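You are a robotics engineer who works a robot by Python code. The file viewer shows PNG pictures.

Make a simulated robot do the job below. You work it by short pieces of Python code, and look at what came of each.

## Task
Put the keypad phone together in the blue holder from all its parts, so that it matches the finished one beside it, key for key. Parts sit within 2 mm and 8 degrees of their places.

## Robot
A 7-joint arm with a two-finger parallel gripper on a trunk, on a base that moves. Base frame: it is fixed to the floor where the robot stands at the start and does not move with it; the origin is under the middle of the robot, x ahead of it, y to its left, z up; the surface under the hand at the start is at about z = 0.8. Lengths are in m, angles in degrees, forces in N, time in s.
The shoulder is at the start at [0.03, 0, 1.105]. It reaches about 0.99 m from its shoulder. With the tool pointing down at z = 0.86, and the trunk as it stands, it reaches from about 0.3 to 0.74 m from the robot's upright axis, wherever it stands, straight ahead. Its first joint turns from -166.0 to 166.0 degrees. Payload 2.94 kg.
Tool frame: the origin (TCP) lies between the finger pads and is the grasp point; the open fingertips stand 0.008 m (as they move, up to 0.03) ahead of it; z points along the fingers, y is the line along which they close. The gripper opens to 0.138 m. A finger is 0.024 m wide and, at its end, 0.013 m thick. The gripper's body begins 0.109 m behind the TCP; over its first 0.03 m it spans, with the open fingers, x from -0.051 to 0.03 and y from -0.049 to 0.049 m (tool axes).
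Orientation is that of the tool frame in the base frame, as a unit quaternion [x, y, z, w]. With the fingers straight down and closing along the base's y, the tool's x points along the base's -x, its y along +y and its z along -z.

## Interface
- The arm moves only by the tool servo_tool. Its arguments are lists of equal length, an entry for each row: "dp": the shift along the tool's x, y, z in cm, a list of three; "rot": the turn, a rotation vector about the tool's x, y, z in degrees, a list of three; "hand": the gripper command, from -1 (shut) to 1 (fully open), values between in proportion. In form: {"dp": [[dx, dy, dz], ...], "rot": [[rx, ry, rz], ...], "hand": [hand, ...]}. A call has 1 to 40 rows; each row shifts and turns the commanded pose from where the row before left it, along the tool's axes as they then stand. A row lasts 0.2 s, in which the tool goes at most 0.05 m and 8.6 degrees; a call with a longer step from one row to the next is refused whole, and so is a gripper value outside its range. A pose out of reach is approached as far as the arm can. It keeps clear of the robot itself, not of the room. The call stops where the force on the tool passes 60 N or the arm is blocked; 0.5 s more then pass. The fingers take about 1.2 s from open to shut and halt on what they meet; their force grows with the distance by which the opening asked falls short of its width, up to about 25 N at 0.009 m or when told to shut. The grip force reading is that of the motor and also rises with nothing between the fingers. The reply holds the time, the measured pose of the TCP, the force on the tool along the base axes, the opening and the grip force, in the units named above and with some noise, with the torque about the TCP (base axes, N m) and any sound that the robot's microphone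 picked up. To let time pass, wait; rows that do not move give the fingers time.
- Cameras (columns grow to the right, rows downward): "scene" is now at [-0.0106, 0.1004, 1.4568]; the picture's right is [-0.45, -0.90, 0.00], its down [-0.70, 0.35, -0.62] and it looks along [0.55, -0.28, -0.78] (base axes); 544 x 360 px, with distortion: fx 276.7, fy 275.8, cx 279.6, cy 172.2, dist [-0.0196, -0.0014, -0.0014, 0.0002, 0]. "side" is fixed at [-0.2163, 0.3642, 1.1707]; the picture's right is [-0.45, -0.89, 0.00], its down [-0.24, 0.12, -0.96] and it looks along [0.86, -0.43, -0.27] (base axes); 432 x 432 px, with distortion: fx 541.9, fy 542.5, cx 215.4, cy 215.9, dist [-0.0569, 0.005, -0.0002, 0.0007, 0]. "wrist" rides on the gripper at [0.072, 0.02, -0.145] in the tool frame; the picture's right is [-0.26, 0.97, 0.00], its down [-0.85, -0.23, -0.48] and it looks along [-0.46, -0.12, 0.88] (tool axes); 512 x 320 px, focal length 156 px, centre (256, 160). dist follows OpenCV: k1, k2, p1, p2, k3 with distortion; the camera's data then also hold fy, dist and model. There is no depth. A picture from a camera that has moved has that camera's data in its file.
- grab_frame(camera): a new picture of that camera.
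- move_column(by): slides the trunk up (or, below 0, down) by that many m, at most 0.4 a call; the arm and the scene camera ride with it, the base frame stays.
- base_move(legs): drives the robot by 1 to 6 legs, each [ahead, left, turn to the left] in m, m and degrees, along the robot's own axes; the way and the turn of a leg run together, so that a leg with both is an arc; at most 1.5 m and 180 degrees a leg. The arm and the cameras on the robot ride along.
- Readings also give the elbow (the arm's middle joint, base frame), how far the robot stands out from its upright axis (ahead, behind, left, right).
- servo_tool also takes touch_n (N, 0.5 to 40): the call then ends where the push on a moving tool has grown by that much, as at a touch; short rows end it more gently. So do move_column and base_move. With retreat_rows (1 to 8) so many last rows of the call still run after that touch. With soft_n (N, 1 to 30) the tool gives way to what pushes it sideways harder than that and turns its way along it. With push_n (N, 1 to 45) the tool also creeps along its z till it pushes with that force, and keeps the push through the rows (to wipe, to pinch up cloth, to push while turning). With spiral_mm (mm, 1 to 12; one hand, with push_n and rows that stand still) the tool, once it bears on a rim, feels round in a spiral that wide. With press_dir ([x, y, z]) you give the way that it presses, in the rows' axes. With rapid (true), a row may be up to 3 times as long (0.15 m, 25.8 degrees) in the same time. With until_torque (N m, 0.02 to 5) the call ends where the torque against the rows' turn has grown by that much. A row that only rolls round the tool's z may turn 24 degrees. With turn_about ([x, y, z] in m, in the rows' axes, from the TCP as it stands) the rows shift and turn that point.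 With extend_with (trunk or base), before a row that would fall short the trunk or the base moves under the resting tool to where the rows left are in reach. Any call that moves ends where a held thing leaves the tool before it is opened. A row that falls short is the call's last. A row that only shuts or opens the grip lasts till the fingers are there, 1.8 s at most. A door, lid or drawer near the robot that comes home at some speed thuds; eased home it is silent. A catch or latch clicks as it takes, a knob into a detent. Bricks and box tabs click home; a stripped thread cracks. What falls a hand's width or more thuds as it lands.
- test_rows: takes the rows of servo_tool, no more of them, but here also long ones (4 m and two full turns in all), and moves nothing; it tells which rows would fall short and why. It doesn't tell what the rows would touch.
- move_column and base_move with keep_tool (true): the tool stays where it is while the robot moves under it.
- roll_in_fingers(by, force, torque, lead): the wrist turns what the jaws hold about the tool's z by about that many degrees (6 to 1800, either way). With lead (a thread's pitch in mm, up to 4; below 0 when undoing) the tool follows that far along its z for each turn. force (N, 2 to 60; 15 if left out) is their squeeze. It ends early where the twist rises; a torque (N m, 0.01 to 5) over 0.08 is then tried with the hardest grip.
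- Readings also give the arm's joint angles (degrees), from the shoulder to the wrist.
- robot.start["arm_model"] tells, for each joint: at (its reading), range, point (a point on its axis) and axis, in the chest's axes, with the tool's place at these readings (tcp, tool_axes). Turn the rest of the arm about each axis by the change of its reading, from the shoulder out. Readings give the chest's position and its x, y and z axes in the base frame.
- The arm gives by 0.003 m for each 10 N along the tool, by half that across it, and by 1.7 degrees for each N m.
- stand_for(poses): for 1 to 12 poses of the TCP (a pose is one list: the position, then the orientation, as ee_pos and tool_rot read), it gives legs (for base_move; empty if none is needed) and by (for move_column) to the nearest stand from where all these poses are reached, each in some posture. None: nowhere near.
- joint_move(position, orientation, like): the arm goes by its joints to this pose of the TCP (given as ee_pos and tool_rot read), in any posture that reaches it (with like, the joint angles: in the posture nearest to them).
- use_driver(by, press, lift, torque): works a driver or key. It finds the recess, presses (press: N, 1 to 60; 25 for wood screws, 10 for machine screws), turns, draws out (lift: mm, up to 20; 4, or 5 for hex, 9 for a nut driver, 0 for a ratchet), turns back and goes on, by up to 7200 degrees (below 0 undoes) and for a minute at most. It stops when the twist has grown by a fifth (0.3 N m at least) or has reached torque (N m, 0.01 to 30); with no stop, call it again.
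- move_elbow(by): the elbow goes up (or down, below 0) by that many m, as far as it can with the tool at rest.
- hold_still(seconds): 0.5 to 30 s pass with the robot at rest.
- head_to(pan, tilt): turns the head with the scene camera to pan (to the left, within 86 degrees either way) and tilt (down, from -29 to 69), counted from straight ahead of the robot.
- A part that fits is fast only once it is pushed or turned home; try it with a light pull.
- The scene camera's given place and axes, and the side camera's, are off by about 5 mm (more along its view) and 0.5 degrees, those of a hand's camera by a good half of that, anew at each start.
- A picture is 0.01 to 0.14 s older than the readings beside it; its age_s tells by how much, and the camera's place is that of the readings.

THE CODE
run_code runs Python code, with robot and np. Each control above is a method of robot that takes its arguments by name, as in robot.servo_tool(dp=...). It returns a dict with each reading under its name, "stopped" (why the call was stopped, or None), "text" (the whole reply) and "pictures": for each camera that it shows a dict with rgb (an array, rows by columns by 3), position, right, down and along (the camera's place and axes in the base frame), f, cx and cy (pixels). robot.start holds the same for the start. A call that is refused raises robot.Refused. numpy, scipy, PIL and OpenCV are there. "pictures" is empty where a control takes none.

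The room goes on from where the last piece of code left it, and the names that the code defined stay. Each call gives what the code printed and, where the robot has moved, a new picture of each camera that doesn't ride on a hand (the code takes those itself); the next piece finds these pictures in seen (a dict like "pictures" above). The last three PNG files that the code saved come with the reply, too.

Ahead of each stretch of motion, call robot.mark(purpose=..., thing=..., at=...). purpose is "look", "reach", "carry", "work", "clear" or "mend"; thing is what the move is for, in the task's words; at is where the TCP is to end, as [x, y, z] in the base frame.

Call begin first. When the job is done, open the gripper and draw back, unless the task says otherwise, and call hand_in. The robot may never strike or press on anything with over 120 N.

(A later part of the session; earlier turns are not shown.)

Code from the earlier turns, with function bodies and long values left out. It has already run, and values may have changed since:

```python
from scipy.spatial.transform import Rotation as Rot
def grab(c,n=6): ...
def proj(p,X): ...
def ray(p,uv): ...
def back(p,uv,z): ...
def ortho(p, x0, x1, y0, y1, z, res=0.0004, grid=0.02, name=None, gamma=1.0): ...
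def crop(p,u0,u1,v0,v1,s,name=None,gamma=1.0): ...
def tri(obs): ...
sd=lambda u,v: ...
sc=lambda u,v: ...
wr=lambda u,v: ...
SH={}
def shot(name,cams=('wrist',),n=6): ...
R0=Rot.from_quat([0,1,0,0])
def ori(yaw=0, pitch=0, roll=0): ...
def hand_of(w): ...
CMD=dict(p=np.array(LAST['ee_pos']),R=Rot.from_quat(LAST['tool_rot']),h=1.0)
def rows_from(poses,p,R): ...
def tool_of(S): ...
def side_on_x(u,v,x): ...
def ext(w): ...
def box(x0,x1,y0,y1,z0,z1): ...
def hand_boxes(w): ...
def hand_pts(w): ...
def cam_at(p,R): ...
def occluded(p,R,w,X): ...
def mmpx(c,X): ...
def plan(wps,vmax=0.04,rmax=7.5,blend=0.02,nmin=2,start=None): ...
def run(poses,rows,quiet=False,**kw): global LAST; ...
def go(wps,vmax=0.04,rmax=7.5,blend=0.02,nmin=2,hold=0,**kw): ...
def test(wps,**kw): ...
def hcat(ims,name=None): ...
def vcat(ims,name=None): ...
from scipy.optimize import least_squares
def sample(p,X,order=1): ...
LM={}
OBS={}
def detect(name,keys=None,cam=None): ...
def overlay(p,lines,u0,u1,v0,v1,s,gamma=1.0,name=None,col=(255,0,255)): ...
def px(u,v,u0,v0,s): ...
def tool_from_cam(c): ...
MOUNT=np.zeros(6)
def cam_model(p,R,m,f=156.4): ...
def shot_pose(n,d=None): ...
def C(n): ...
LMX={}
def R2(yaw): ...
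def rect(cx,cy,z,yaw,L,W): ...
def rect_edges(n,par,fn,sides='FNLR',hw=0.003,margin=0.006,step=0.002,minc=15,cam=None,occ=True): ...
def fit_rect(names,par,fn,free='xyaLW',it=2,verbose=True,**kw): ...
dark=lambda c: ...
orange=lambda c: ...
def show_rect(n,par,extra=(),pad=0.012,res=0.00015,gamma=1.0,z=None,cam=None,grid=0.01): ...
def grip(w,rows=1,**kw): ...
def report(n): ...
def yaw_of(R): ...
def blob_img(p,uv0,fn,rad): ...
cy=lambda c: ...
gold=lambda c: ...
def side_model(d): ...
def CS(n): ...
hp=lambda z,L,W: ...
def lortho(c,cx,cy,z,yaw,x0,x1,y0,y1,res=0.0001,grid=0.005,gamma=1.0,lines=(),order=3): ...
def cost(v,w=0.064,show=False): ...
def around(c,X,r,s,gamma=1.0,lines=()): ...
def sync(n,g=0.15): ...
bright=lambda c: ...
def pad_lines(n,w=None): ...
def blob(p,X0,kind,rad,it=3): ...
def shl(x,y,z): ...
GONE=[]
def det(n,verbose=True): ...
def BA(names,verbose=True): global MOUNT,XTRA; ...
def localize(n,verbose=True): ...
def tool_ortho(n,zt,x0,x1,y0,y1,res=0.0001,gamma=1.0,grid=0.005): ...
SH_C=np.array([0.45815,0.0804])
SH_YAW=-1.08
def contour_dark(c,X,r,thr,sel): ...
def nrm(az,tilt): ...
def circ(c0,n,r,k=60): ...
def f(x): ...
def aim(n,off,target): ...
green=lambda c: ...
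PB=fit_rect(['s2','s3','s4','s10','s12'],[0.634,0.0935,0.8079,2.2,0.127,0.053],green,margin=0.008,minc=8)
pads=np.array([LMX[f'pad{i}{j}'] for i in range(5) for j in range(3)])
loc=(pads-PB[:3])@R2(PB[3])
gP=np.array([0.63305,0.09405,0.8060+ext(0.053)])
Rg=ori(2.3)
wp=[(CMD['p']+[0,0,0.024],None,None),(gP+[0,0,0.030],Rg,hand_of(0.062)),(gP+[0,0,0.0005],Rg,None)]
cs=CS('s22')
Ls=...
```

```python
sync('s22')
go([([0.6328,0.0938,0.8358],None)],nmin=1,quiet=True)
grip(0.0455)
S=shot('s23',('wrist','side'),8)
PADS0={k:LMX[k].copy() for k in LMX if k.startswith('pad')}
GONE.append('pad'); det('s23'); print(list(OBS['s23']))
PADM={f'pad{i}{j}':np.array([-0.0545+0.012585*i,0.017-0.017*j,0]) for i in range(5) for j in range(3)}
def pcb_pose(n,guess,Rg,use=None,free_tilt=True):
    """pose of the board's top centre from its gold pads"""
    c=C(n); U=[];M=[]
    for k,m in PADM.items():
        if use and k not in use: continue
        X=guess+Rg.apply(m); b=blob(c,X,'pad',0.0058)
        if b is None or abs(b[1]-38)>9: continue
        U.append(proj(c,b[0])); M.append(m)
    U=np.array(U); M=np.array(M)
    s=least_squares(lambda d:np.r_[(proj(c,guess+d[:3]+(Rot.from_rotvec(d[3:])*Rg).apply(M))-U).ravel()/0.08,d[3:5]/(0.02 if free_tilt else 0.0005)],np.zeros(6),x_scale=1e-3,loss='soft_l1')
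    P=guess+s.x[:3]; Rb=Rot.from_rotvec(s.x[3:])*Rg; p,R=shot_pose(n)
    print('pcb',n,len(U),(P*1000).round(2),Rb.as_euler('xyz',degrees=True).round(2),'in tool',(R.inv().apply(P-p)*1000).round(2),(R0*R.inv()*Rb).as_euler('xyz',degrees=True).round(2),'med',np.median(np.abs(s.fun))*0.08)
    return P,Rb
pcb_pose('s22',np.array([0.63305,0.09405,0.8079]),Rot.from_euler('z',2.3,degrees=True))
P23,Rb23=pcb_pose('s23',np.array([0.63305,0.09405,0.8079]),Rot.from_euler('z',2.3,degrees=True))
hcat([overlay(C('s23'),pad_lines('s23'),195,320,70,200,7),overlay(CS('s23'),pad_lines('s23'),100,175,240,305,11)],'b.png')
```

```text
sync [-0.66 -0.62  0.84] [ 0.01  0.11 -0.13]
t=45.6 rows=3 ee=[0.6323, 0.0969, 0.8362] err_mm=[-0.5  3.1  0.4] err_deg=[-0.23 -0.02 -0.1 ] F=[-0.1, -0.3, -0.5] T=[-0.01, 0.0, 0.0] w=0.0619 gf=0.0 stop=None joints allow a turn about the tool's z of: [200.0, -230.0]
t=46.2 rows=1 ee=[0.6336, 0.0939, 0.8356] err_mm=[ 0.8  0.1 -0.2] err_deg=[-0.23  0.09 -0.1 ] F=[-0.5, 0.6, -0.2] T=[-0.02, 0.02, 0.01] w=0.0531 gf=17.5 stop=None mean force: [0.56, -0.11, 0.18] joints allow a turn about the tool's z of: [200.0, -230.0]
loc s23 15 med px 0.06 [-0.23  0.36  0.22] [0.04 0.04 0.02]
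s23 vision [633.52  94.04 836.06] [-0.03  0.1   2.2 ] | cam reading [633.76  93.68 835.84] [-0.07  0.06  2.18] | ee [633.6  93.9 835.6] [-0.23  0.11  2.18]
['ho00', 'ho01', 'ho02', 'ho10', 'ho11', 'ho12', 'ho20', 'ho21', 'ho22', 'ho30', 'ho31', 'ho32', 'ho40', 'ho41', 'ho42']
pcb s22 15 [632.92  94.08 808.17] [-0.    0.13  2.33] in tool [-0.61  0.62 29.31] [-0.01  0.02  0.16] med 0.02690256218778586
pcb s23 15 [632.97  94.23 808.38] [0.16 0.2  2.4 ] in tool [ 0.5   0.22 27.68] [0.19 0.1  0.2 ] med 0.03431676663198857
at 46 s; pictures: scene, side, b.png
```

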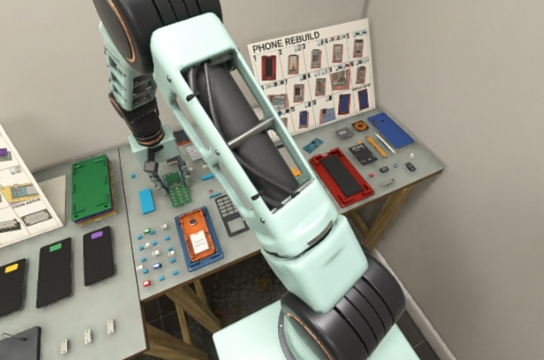

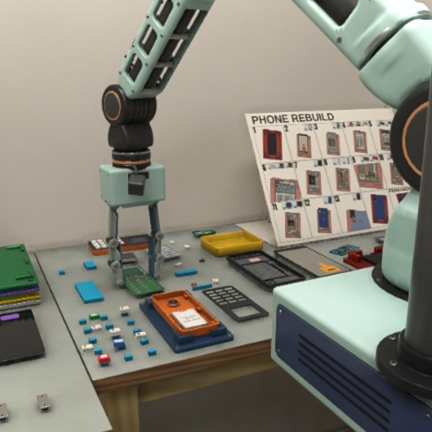

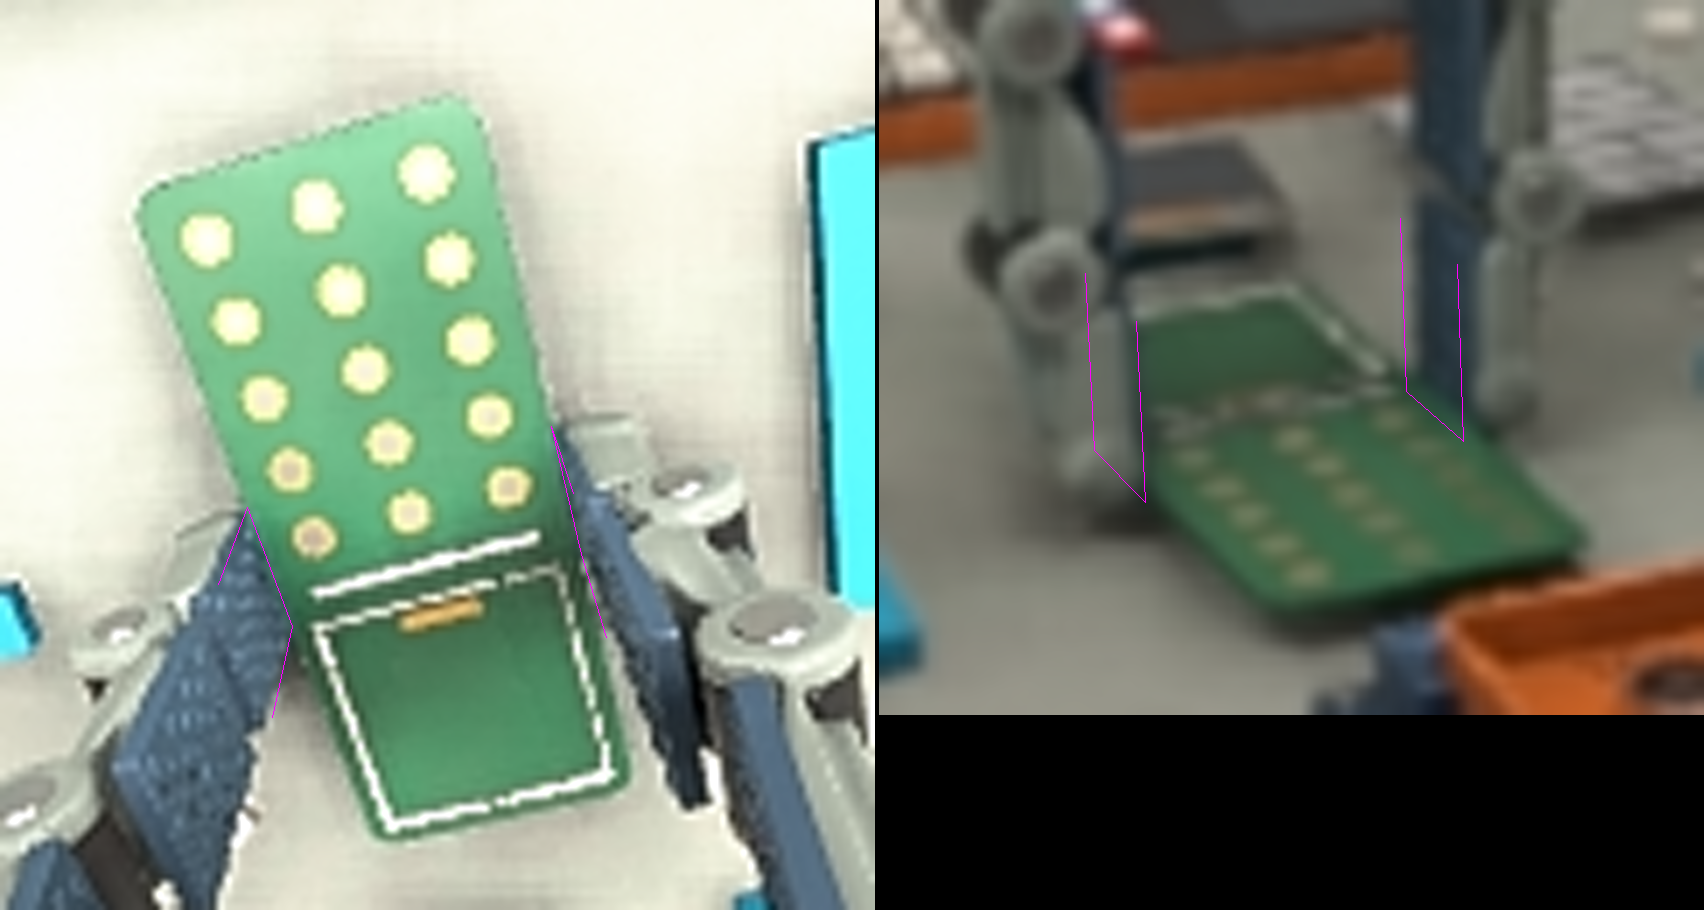

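```python
sync('s23')
p,R=shot_pose('s23'); OFFP=R.inv().apply(P23-p); RELP=R.inv()*Rb23
Rb_t=Rot.from_euler('z',SH_YAW,degrees=True)*Rot.from_euler('y',-4,degrees=True)
Rp=ori(SH_YAW-0.2,4); tP=shl(-0.0003,0,0.8325)-Rp.apply(OFFP); print(tP)
robot.mark(purpose='carry',thing='circuit board into the shell',at=[tP[0],tP[1],0.853])
go([(CMD['p']+[-0.002,0,0.040],None),(tP+[0,0,0.020],Rp),(tP,Rp)],blend=0.012,vmax=0.03)
S=shot('s24',('wrist','side'),8); det('s24')
p,R=shot_pose('s24'); P24,Rb24=pcb_pose('s24',p+R.apply(OFFP),R*RELP)
print('near end',((P24+Rb24.apply([-0.0635,0,-0.002])-shl(0,0,0))@R2(SH_YAW)*1000).round(2),'far end',((P24+Rb24.apply([0.0635,0,-0.002])-shl(0,0,0))@R2(SH_YAW)*1000).round(2))
SP24=fit_rect([('s24','NL')],[*shl(0,0,0.823),SH_YAW,0.1323,0.0583],orange,margin=0.008,free='xya')
hcat([crop(S['wrist'],190,370,40,200,6,gamma=1.2),crop(S['side'],130,245,260,365,7)],'a.png')
```

```text
sync [0.72 0.24 0.26] [-0.04  0.09 -0.08]
[0.45640831 0.08021543 0.86014926]
t=48.7 rows=10 ee=[0.4568, 0.0803, 0.8601] err_mm=[ 0.4  0.1 -0. ] err_deg=[-0.07 -0.24 -0.1 ] F=[-0.5, 0.3, -0.2] T=[0.01, 0.0, 0.0] w=0.0531 gf=15.5 stop=None joints allow a turn about the tool's z of: [210.0, -260.0]
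   q [-26.4, 20.4, -0.3, 133.7, -4.9, 22.2, 32.0] chest [0.1003, -0.0704, 1.1044]
loc s24 9 med px 0.04 [-0.11 -0.74 -0.88] [-0.01  0.01 -0.01]
s24 vision [455.61  79.65 859.21] [-0.03 -4.15 -1.47] | cam reading [455.71  80.39 860.09] [-0.02 -4.15 -1.46] | ee [456.8  80.3 860.1] [-0.11 -4.24 -1.38]
pcb s24 13 [457.08  79.8  831.31] [-0.08 -3.86 -1.36] in tool [ 0.55  0.18 27.93] [-0.1   0.29  0.11] med 0.04345320427923127
near end [-64.28  -0.31 825.04] far end [ 62.43  -0.94 833.59]
rect [('s24', 'NL')] c [457.26  80.85 823.  ] yaw -0.83 LW [132.3  58.3] n {'F': 0, 'N': 22, 'L': 25, 'R': 0} mad 0.11
at 49 s; pictures: scene, side, a.png
```

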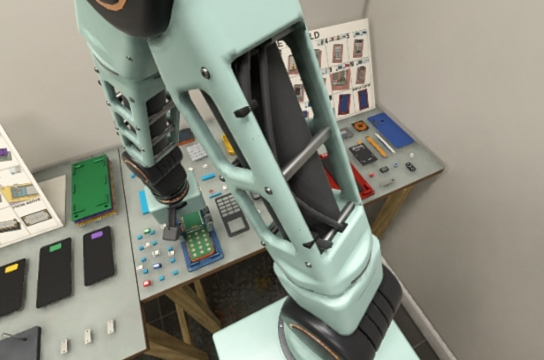

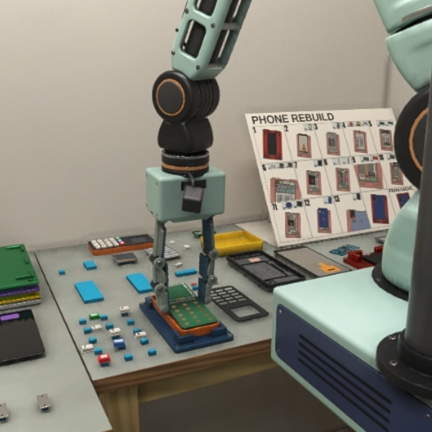

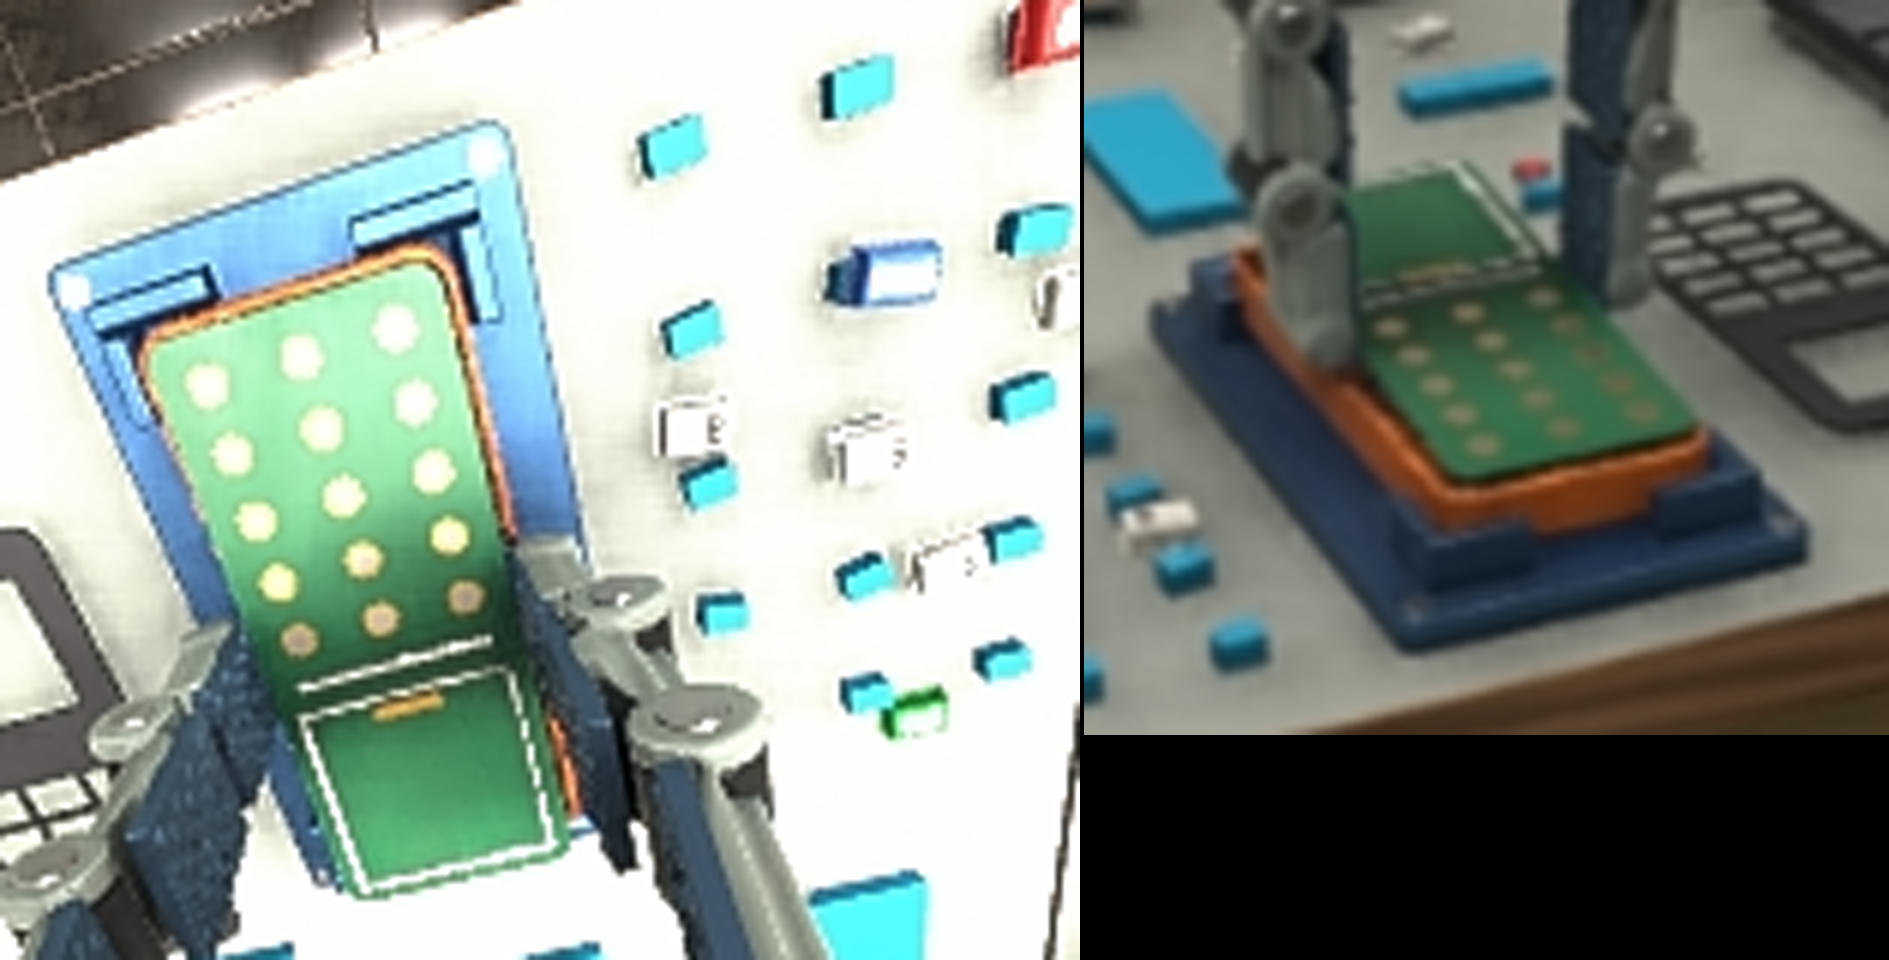

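```python
sync('s24')
Rn=Rot.from_euler('z',0.33,degrees=True)*CMD['R']; t=CMD['p']+[0.0007,0.0006,0]
go([(t+[0,0,-0.0008],Rn),([t[0],t[1],0.850],Rn)],vmax=0.002,blend=0.0005,touch_n=3)
S=shot('s25',('wrist','side'),8); det('s25')
def pcb_state(n):
    p,R=shot_pose(n); P,Rb=pcb_pose(n,p+R.apply(OFFP),R*RELP)
    print('near end',((P+Rb.apply([-0.0635,0,-0.002])-shl(0,0,0))@R2(SH_YAW)*1000).round(2),'far end',((P+Rb.apply([0.0635,0,-0.002])-shl(0,0,0))@R2(SH_YAW)*1000).round(2))
pcb_state('s25')
hcat([lortho(C('s25'),*SH_C,0.823,SH_YAW,-0.072,0.0,-0.036,0.036,0.00008),crop(S['side'],140,235,270,355,9)],'a.png')
```

```text
sync [-0.8  -0.56 -0.94] [ 0.02 -0.15 -0.19]
t=50.3 rows=7 ee=[0.4582, 0.0808, 0.8544] err_mm=[1.9 0.5 4.4] err_deg=[ 0.03 -0.33 -0.05] F=[-0.4, 0.1, 0.4] T=[0.0, 0.02, 0.02] w=0.0531 gf=14.7 stop=stopped in row 6: the force on the tool changed by as much as was asked; the commanded pose now lies on the row's line, as far along as the tool got joints allow a turn about the tool's z of: [210.0, -260.0] stopped in row 6: the force on the tool changed by as much as was asked; the commanded pose now lies on the row's line, as far along as the tool got
   q [-26.3, 21.3, -0.2, 133.6, -5.0, 21.5, 31.6] chest [0.1004, -0.0704, 1.1044]
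loc s25 10 med px 0.05 [ 0.04 -0.35  0.54] [ 0.02 -0.01 -0.05]
s25 vision [457.01  80.15 854.01] [ 0.04 -4.09 -0.91] | cam reading [456.96  80.5  853.47] [ 0.02 -4.08 -0.86] | ee [458.2  80.8 854.4] [ 0.   -4.36 -1.03]
pcb s25 15 [458.54  80.3  825.89] [-0.31 -3.66 -0.88] in tool [ 0.48  0.14 28.16] [-0.38  0.43  0.03] med 0.048538043892648375
near end [-62.85  -0.33 819.84] far end [ 63.89   0.12 827.95]
at 50 s; pictures: scene, side, a.png
```

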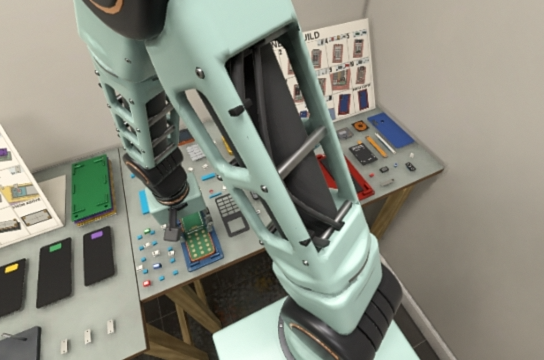

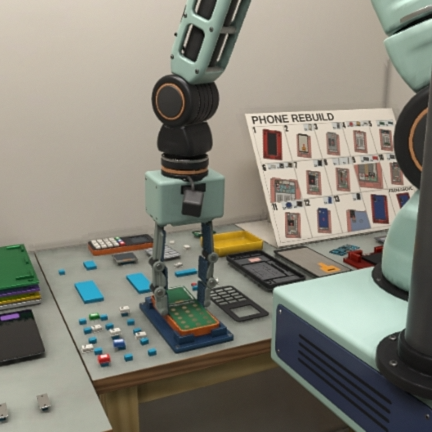

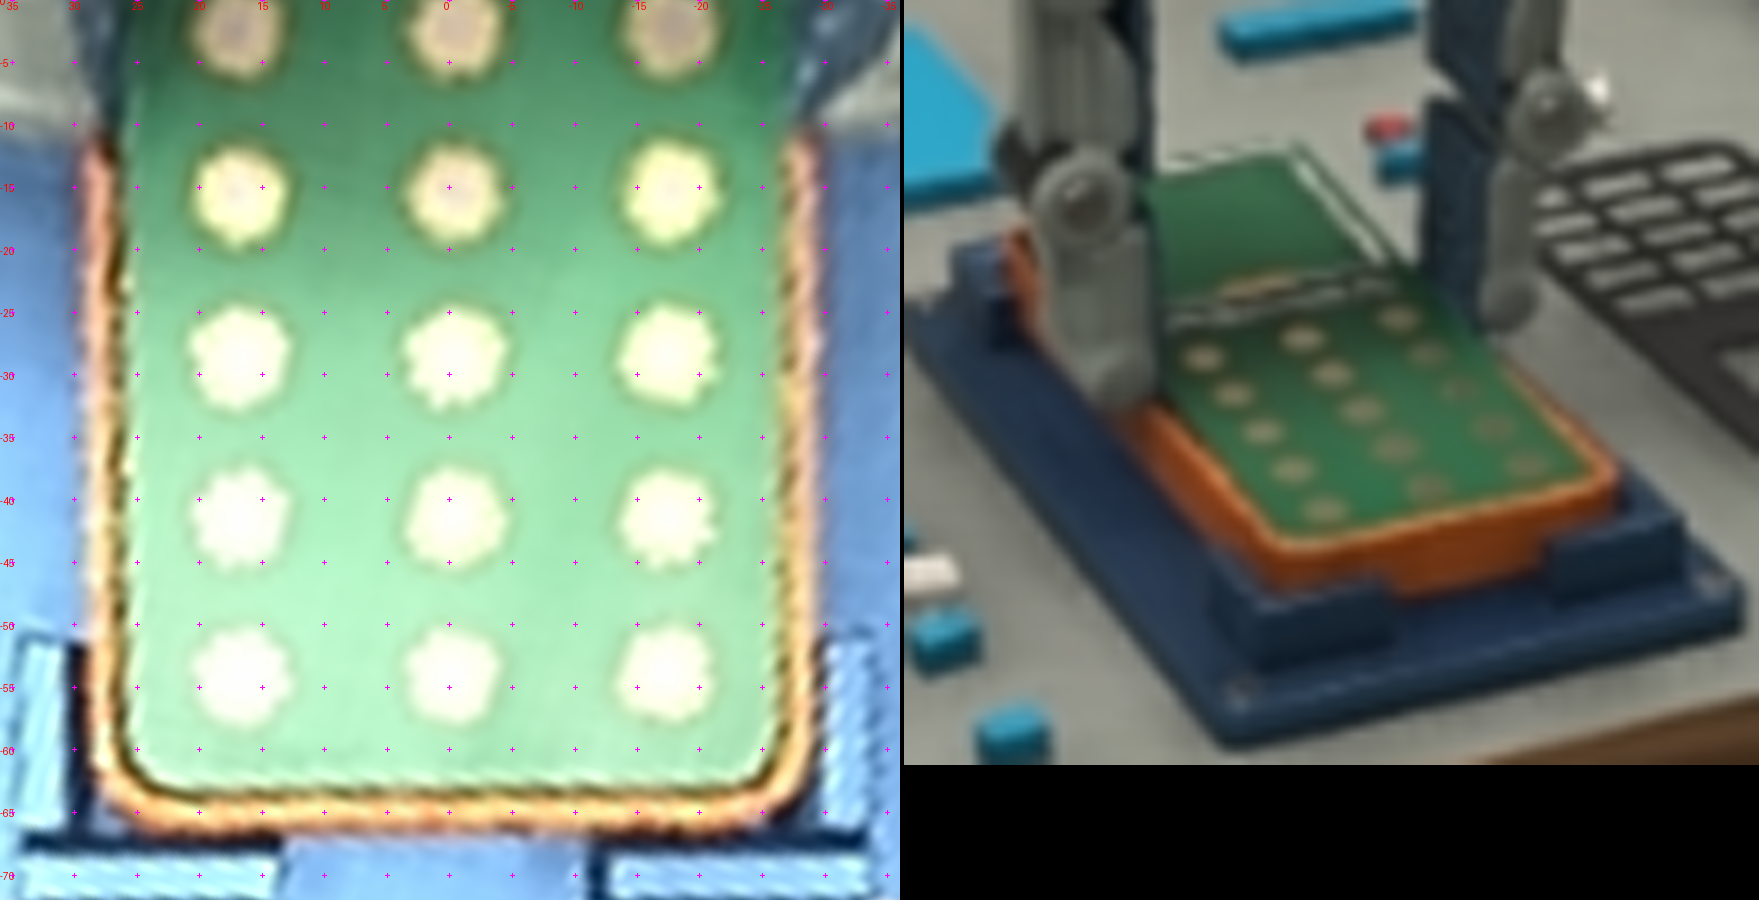

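```python
sync('s25',0)
go([(CMD['p']+[-0.0008,0.0,0.0001],None)],nmin=1,quiet=True)
S=shot('s26',('wrist',),8); det('s26'); pcb_state('s26')
```

```text
sync [-1.19 -0.65 -0.39] [ 0.07 -0.07  0.07]
t=50.9 rows=3 ee=[0.4563, 0.0817, 0.8539] err_mm=[ 0.1  1.5 -0.2] err_deg=[ 0.03 -0.33 -0.05] F=[-0.4, 0.2, 0.7] T=[-0.02, 0.01, 0.01] w=0.0531 gf=15.3 stop=None joints allow a turn about the tool's z of: [210.0, -260.0]
loc s26 9 med px 0.05 [ 0.7   0.78 -0.4 ] [ 0.01 -0.04 -0.01]
s26 vision [456.21  80.59 854.17] [-0.   -4.18 -0.87] | cam reading [455.51  79.81 854.58] [-0.01 -4.14 -0.86] | ee [456.3  81.7 853.9] [ 0.   -4.36 -1.03]
pcb s26 15 [457.79  80.71 826.02] [-0.3  -3.7  -0.85] in tool [ 0.48  0.13 28.19] [-0.32  0.48  0.03] med 0.0491291804130185
near end [-63.6    0.04 819.93] far end [ 63.13   0.55 828.12]
at 51 s; pictures: scene, side
```

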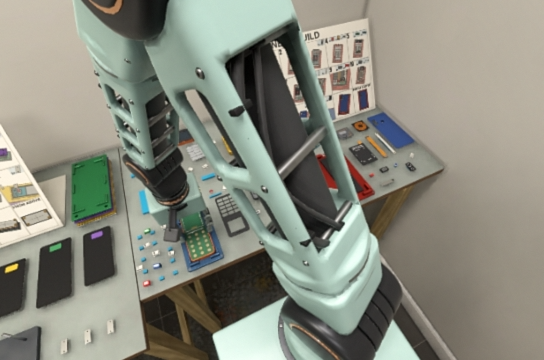

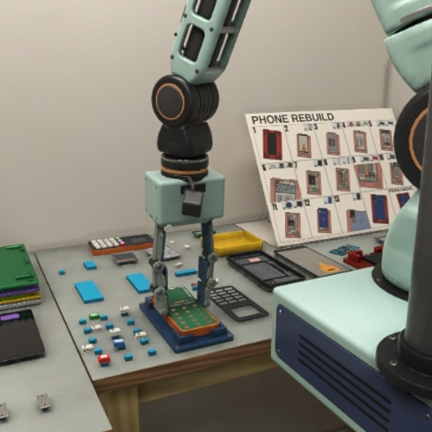

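```python
sync('s26',0)
robot.mark(purpose='clear',thing='circuit board',at=(CMD['p']+[0,0,0.03]).tolist())
grip(0.058)
S=shot('s27',('wrist','side'),8); det('s27')
RS=Rot.from_euler('z',SH_YAW,degrees=True)
P27,Rb27=pcb_pose('s27',shl(0,0,0.820),RS)
print('in shell',((P27-shl(0,0,0))@R2(SH_YAW)*1000).round(2))
hcat([lortho(C('s27'),*SH_C,0.823,SH_YAW,-0.072,0.072,-0.036,0.036,0.00014,grid=0.01),crop(S['side'],140,235,270,355,10)],'a.png')
```

```text
sync [0.01 0.44 0.06] [ 0.02 -0.16  0.11]
t=51.5 rows=1 ee=[0.4563, 0.0817, 0.8538] err_mm=[ 0.1  1.1 -0.4] err_deg=[ 0.03 -0.33 -0.05] F=[0.9, 0.6, 0.2] T=[0.03, 0.01, 0.02] w=0.058 gf=0.1 stop=None mean force: [0.48, -0.39, 0.0] joints allow a turn about the tool's z of: [210.0, -260.0]
loc s27 9 med px 0.04 [ 0.66  0.84 -0.44] [ 0.01 -0.03 -0.01]
s27 vision [456.17  80.58 854.13] [ 0.01 -4.17 -0.86] | cam reading [455.51  79.74 854.57] [-0.   -4.14 -0.86] | ee [456.3  81.7 853.8] [ 0.   -4.36 -1.03]
pcb s27 15 [458.18  80.66 819.73] [-0.22  0.11 -0.87] in tool [ 0.51  0.09 34.45] [-0.26  4.28 -0.  ] med 0.04644086997561203
in shell [  0.02   0.26 819.73]
at 52 s; pictures: scene, side, a.png
```

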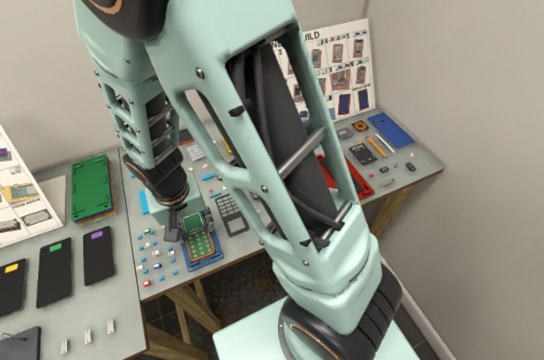

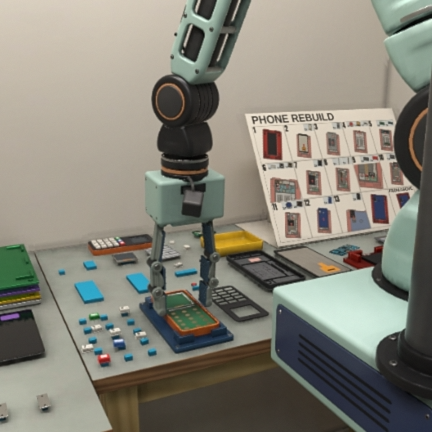

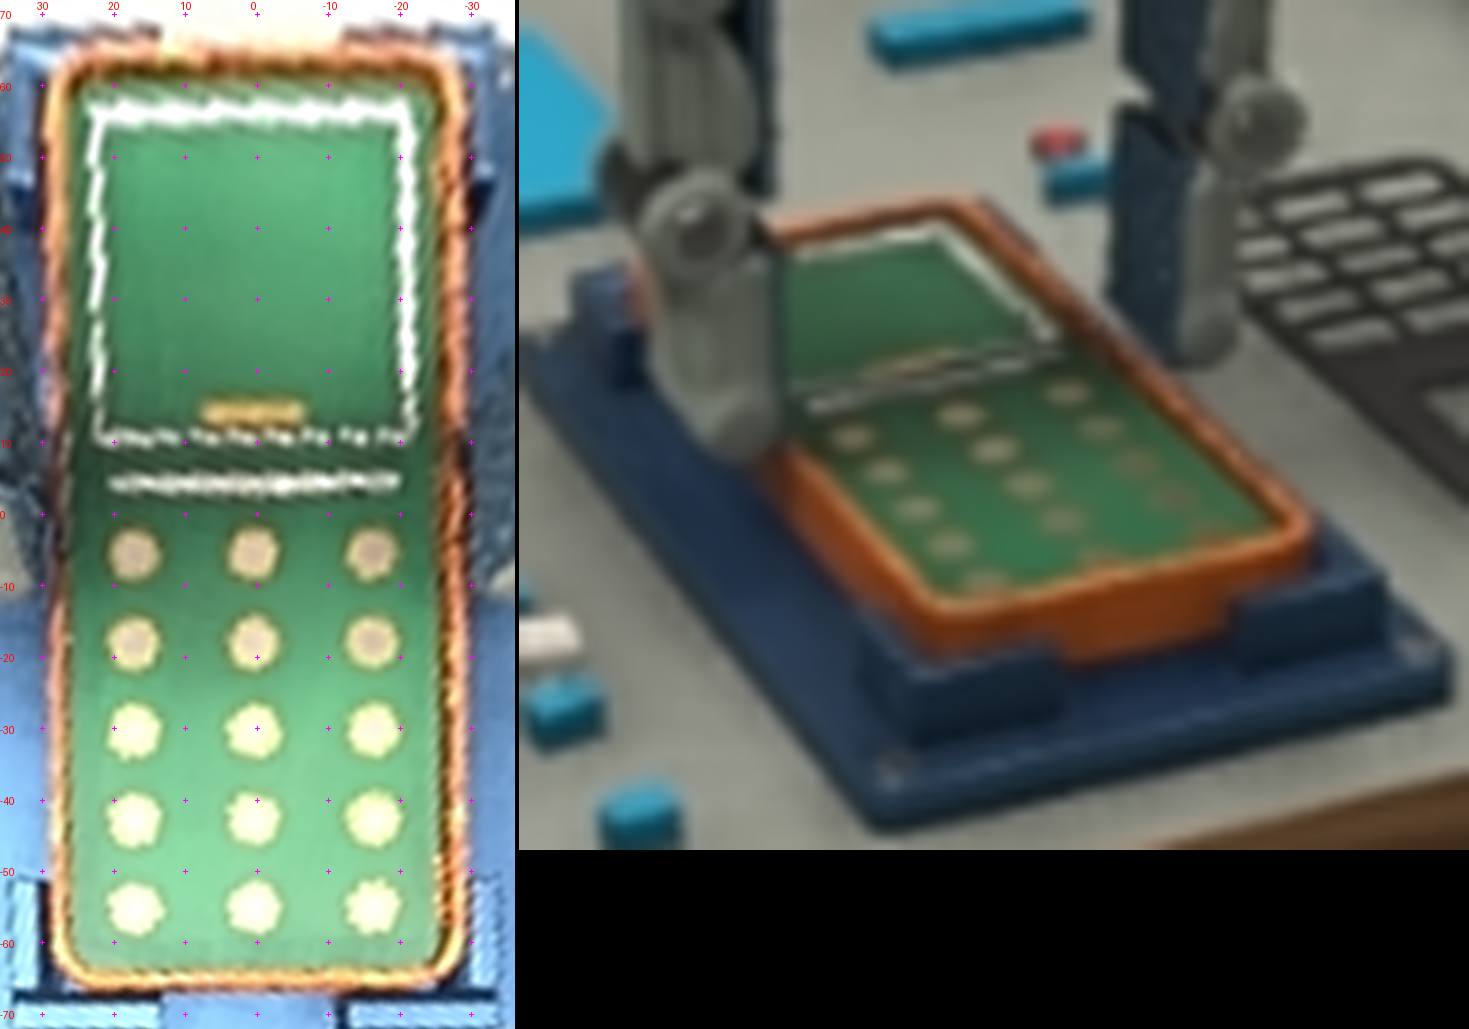

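```python
DS=fit_rect(['s10','s16','s9'],[0.7520,0.0792,0.809,-3.6,0.0345,0.0372],dark,margin=0.004,free='xyzaLW',hw=0.002)
DO=fit_rect([('s10','FNLR'),('s16','FN')],[0.7493,0.0793,DS[2],-3.6,0.0435,0.041],lambda c:c[...,0],margin=0.004,hw=0.0012,minc=6)
DO1=fit_rect([('s10','FNLR')],DO,lambda c:c[...,0],margin=0.004,hw=0.0012,minc=6)
print('screen in display',((DS[:3]-DO[:3])@R2(DS[3])*1000).round(2))
def ridge(n,P,yaw,z,axis,pos,span,hw=0.003):
    c=C(n); t=np.arange(-hw,hw,0.0001)+pos; a=np.linspace(*span,40)
    L=np.stack([t[:,None]+0*a,a[None]+0*t[:,None],0*t[:,None]+0*a],-1) if axis==0 else np.stack([a[None]+0*t[:,None],t[:,None]+0*a,0*t[:,None]+0*a],-1)
    v=sample(c,np.r_[P[:2],z]+L@R2(yaw).T)[...,0].mean(1); w=np.clip(v-(v.max()+np.median(v))/2,0,None); return round((w*t).sum()/w.sum()*1000,2),round((w>0).sum()*0.1,1)
for n,P,yaw,z0 in(('s10',np.array([0.63305,0.09405]),2.35,0.8080),('s22',np.array([0.63292,0.09408]),2.33,0.8081),('s16',np.array([0.63305,0.09405]),2.35,0.8080),('s27',P27,-0.87,0.8197)):
    z=z0+0.0015
    print(n,[ridge(n,P,yaw,z,0,x,(-0.015,0.015),0.0025) for x in(0.0048,0.0118,0.0575)],[ridge(n,P,yaw,z,1,y,(0.025,0.05)) for y in(0.022,-0.022)])
hcat([lortho(C(n),DO[0],DO[1],DO[2],DO[3],-0.028,0.028,-0.028,0.028,0.00008,lines=[rect(*DO),rect(*DS)]) for n in('s10','s16')],'a.png')
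```

```text
rect ['s10', 's16', 's9'] c [752.18  79.33 809.16] yaw -4.06 LW [34.71 37.63] n {'F': 41, 'N': 37, 'L': 42, 'R': 28} mad 0.09
rect [('s10', 'FNLR'), ('s16', 'FN')] c [749.47  79.51 809.16] yaw -3.82 LW [43.95 41.64] n {'F': 34, 'N': 34, 'L': 18, 'R': 18} mad 0.11
rect [('s10', 'FNLR')] c [749.56  79.5  809.16] yaw -3.84 LW [44.07 41.64] n {'F': 17, 'N': 17, 'L': 19, 'R': 19} mad 0.07
screen in display [2.71 0.01 0.  ]
s10 [(np.float64(4.88), np.float64(1.6)), (np.float64(11.85), np.float64(1.3)), (np.float64(57.63), np.float64(1.3))] [(np.float64(21.97), np.float64(1.6)), (np.float64(-21.82), np.float64(1.5))]
s22 [(np.float64(5.24), np.float64(1.6)), (np.float64(11.8), np.float64(1.5)), (np.float64(57.71), np.float64(1.7))] [(np.float64(22.04), np.float64(1.6)), (np.float64(-21.68), np.float64(1.8))]
s16 [(np.float64(4.67), np.float64(1.8)), (np.float64(12.18), np.float64(1.8)), (np.float64(57.62), np.float64(1.1))] [(np.float64(22.48), np.float64(2.0)), (np.float64(-22.17), np.float64(1.0))]
s27 [(np.float64(5.34), np.float64(1.6)), (np.float64(11.95), np.float64(1.3)), (np.float64(57.83), np.float64(1.7))] [(np.float64(22.08), np.float64(1.6)), (np.float64(-21.77), np.float64(1.9))]
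at 52 s; pictures: a.png
```

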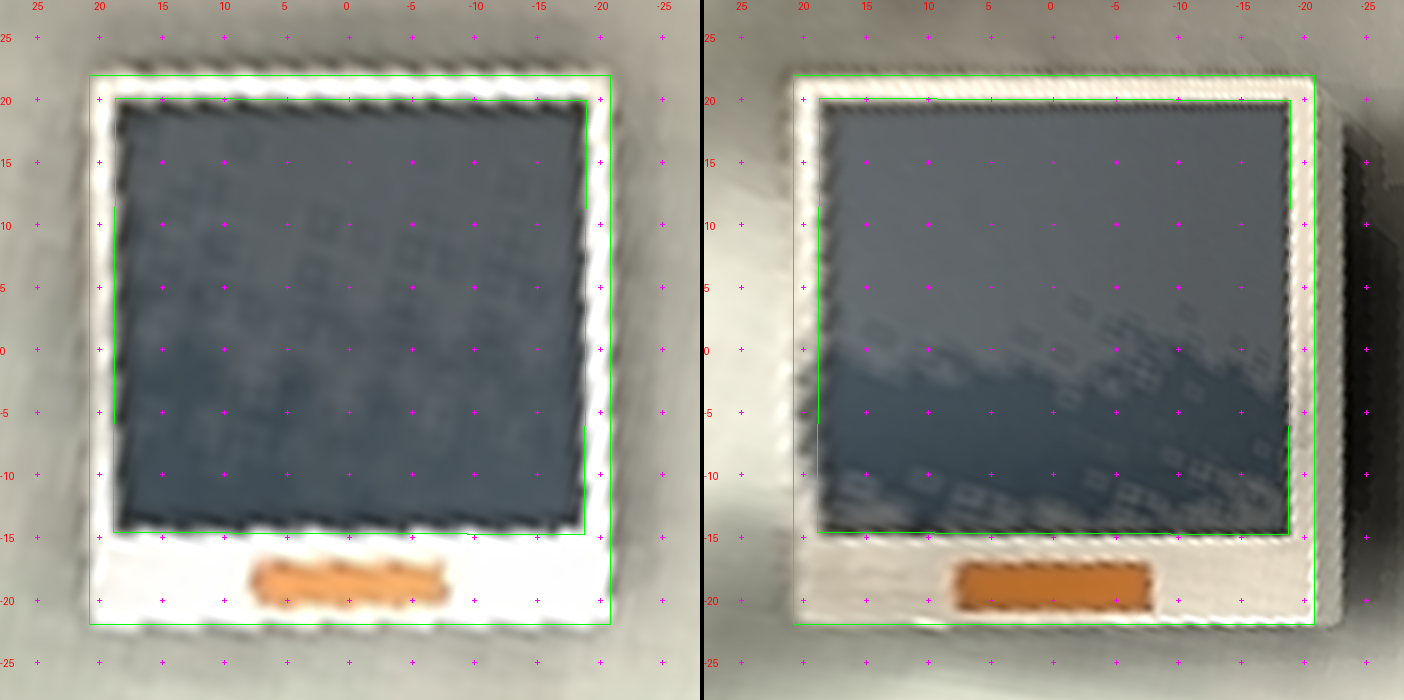

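```python
RB=Rot.from_euler('z',-0.87,degrees=True); PBC=P27.copy()
for k,m in PADM.items():
    LMX['q'+k]=PBC+RB.apply(m); LM['q'+k]=('pad',LMX['q'+k].copy(),0.0058)
sync('s27',0)
gD=np.r_[DO[:2],0]+R2(-3.95)@[0.009,0,0]+[0,0,0.8069+ext(0.0416)]; Rg=ori(-3.95); print(gD)
robot.mark(purpose='reach',thing='display',at=gD.tolist())
wp=[(CMD['p']+[0,0,0.022],None,None),(gD+[-0.002,0,0.030],Rg,hand_of(0.051)),(gD+[0,0,0.0003],Rg,None)]
go(wp,blend=0.014,vmax=0.035)
S=shot('s28',('wrist','side'),8); det('s28'); print(list(OBS['s28']))
def fit_held(n,par,fn,free='xyza',**kw):
    """rectangle of known size, in the tool frame (base-like axes)"""
    c=cam_model(np.zeros(3),R0,MOUNT); c['rgb']=SH[n]['wrist']['rgb']
    return fit_rect([n],par,fn,free=free,cam=c,**kw)
DH=fit_held('s28',[-0.0063,0,-0.028,0,DS[4],DS[5]],dark,margin=0.004,hw=0.002)
hcat([overlay(C('s28'),pad_lines('s28'),205,310,100,190,8),overlay(CS('s28'),pad_lines('s28'),90,165,220,285,11)],'b.png')
crop(S['wrist'],0,512,0,320,3,'a.png',gamma=1.5)
```

```text
sync [-0.04 -0.01 -0.05] [ 0.03 -0.15  0.11]
[0.75844652 0.07888593 0.83729992]
t=54.6 rows=13 ee=[0.7589, 0.0792, 0.8376] err_mm=[0.5 0.3 0. ] err_deg=[-0.11  0.    0.05] F=[-0.9, 0.7, 0.0] T=[0.0, 0.0, -0.03] w=0.0511 gf=0.1 stop=None joints allow a turn about the tool's z of: [180.0, -210.0]
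   q [-13.0, 59.3, 0.8, 61.3, -0.9, 59.2, 17.8] chest [0.1003, -0.0703, 1.1044]
no landmarks
no landmarks
s28 vision [759.98  78.7  838.51] [-0.1  -0.14 -3.96] | cam reading [759.98  78.7  838.51] [-0.1  -0.14 -3.96] | ee [758.9  79.2 837.6] [-0.11  0.   -3.9 ]
[]
rect ['s28'] c [ -5.95  -0.23 -28.84] yaw 0.01 LW [34.71 37.63] n {'F': 15, 'N': 15, 'L': 14, 'R': 14} mad 0.08
at 55 s; pictures: scene, side, b.png, a.png
```

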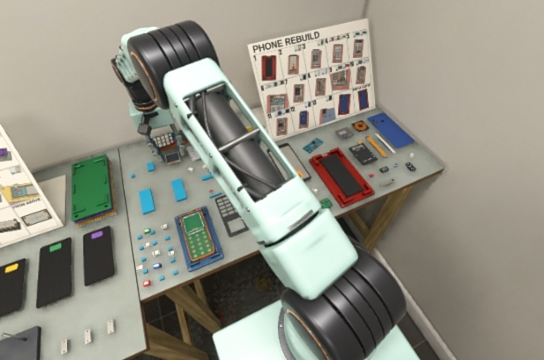

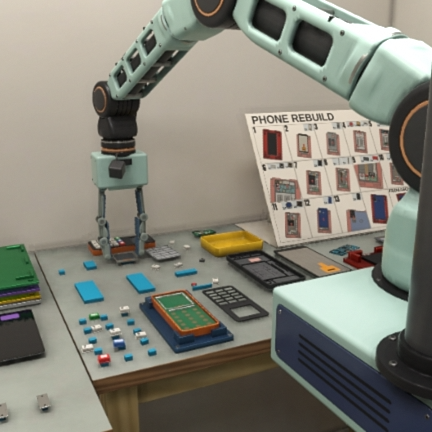

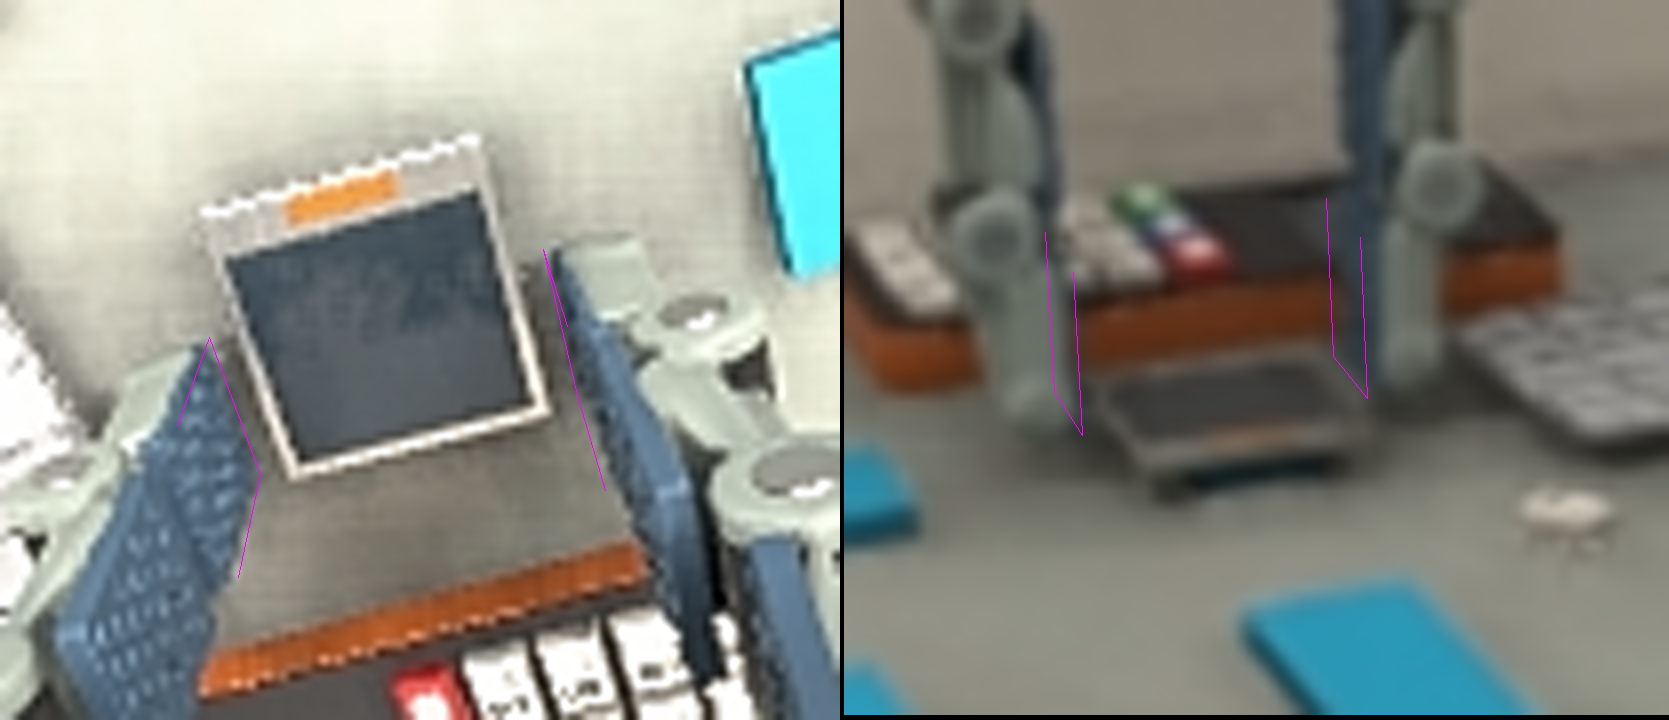

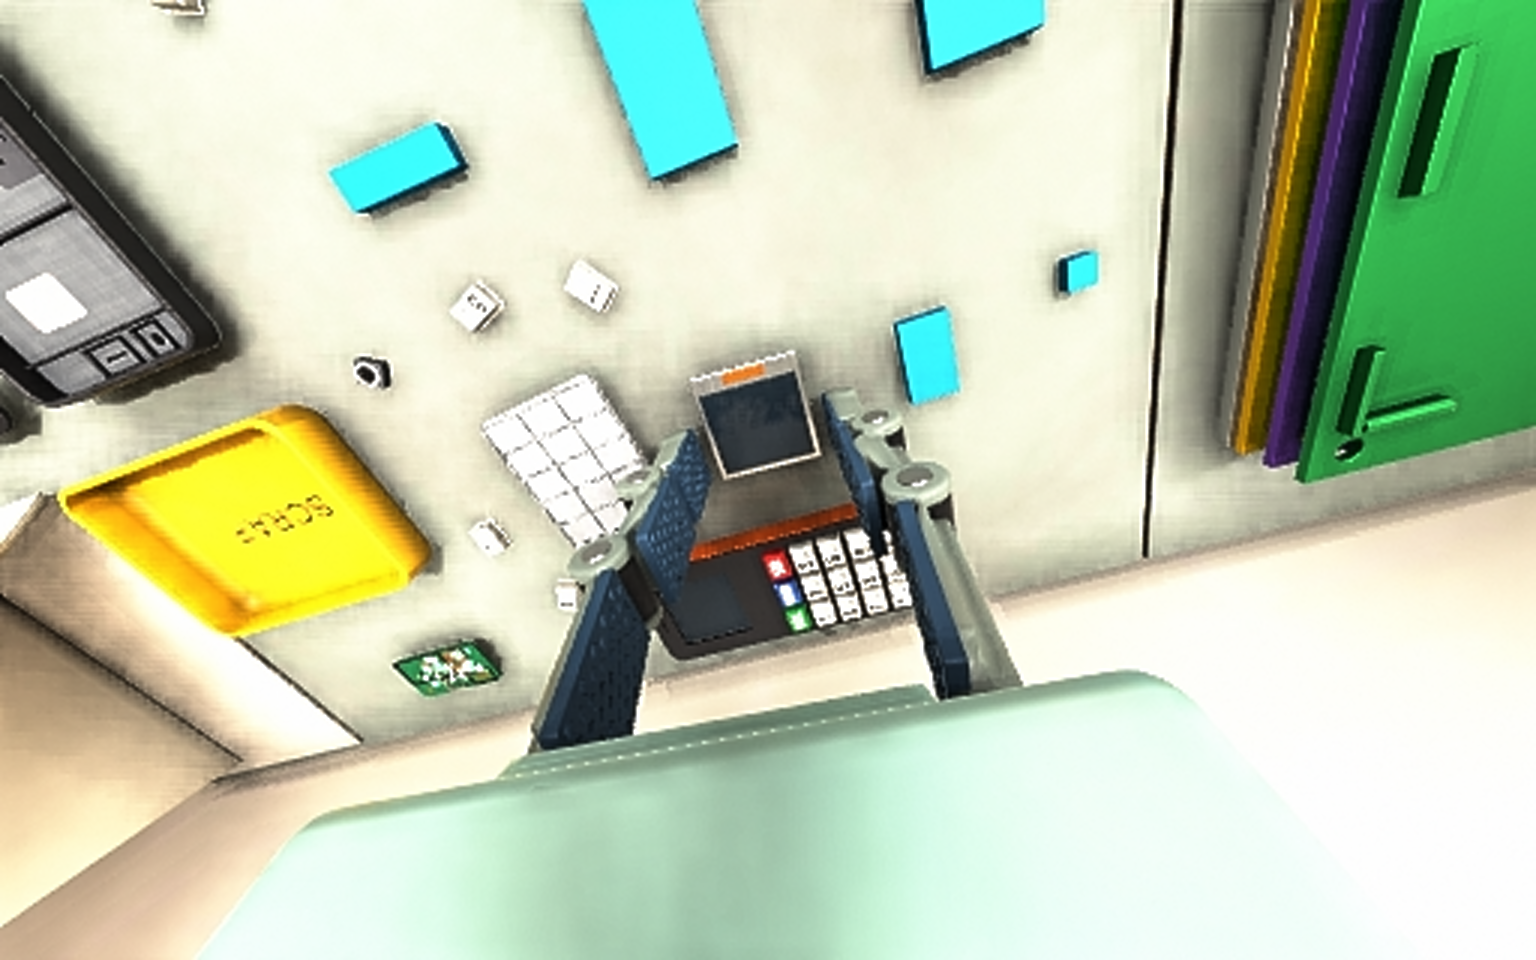

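```python
def shift_grip(d,w,R=None,**kw):
    p=CMD['p']+np.array(d); R=R or CMD['R']
    poses=[(p,R,CMD['h']),(p,R,hand_of(w))]
    return run(poses,rows_from(poses,CMD['p'],CMD['R']),quiet=True,**kw)
CMD['p']=np.array([0.7582,0.0791,0.8380])
shift_grip([0,0,-0.0006],0.0345)
S=shot('s29',('wrist','side'),8); det('s29')
DH=fit_held('s29',DH,dark,margin=0.004,hw=0.002)
hcat([overlay(C('s29'),pad_lines('s29'),205,310,100,190,8),crop(S['side'],90,165,220,285,11)],'b.png')
```

```text
t=55.4 rows=2 ee=[0.7589, 0.079, 0.8378] err_mm=[ 0.7 -0.1  0.4] err_deg=[-0.01 -0.23 -0.06] F=[0.8, -0.1, 0.6] T=[0.01, 0.01, 0.02] w=0.0418 gf=15.1 stop=None joints allow a turn about the tool's z of: [180.0, -210.0]
no landmarks
no landmarks
s29 vision [759.98  78.5  838.66] [-0.1  -0.18 -3.97] | cam reading [759.98  78.5  838.66] [-0.1  -0.18 -3.97] | ee [758.9  79.  837.8] [ 0.   -0.23 -4.01]
rect ['s29'] c [ -5.98  -0.08 -29.33] yaw -0.1 LW [34.71 37.63] n {'F': 15, 'N': 15, 'L': 14, 'R': 14} mad 0.08
at 55 s; pictures: scene, side, b.png
```

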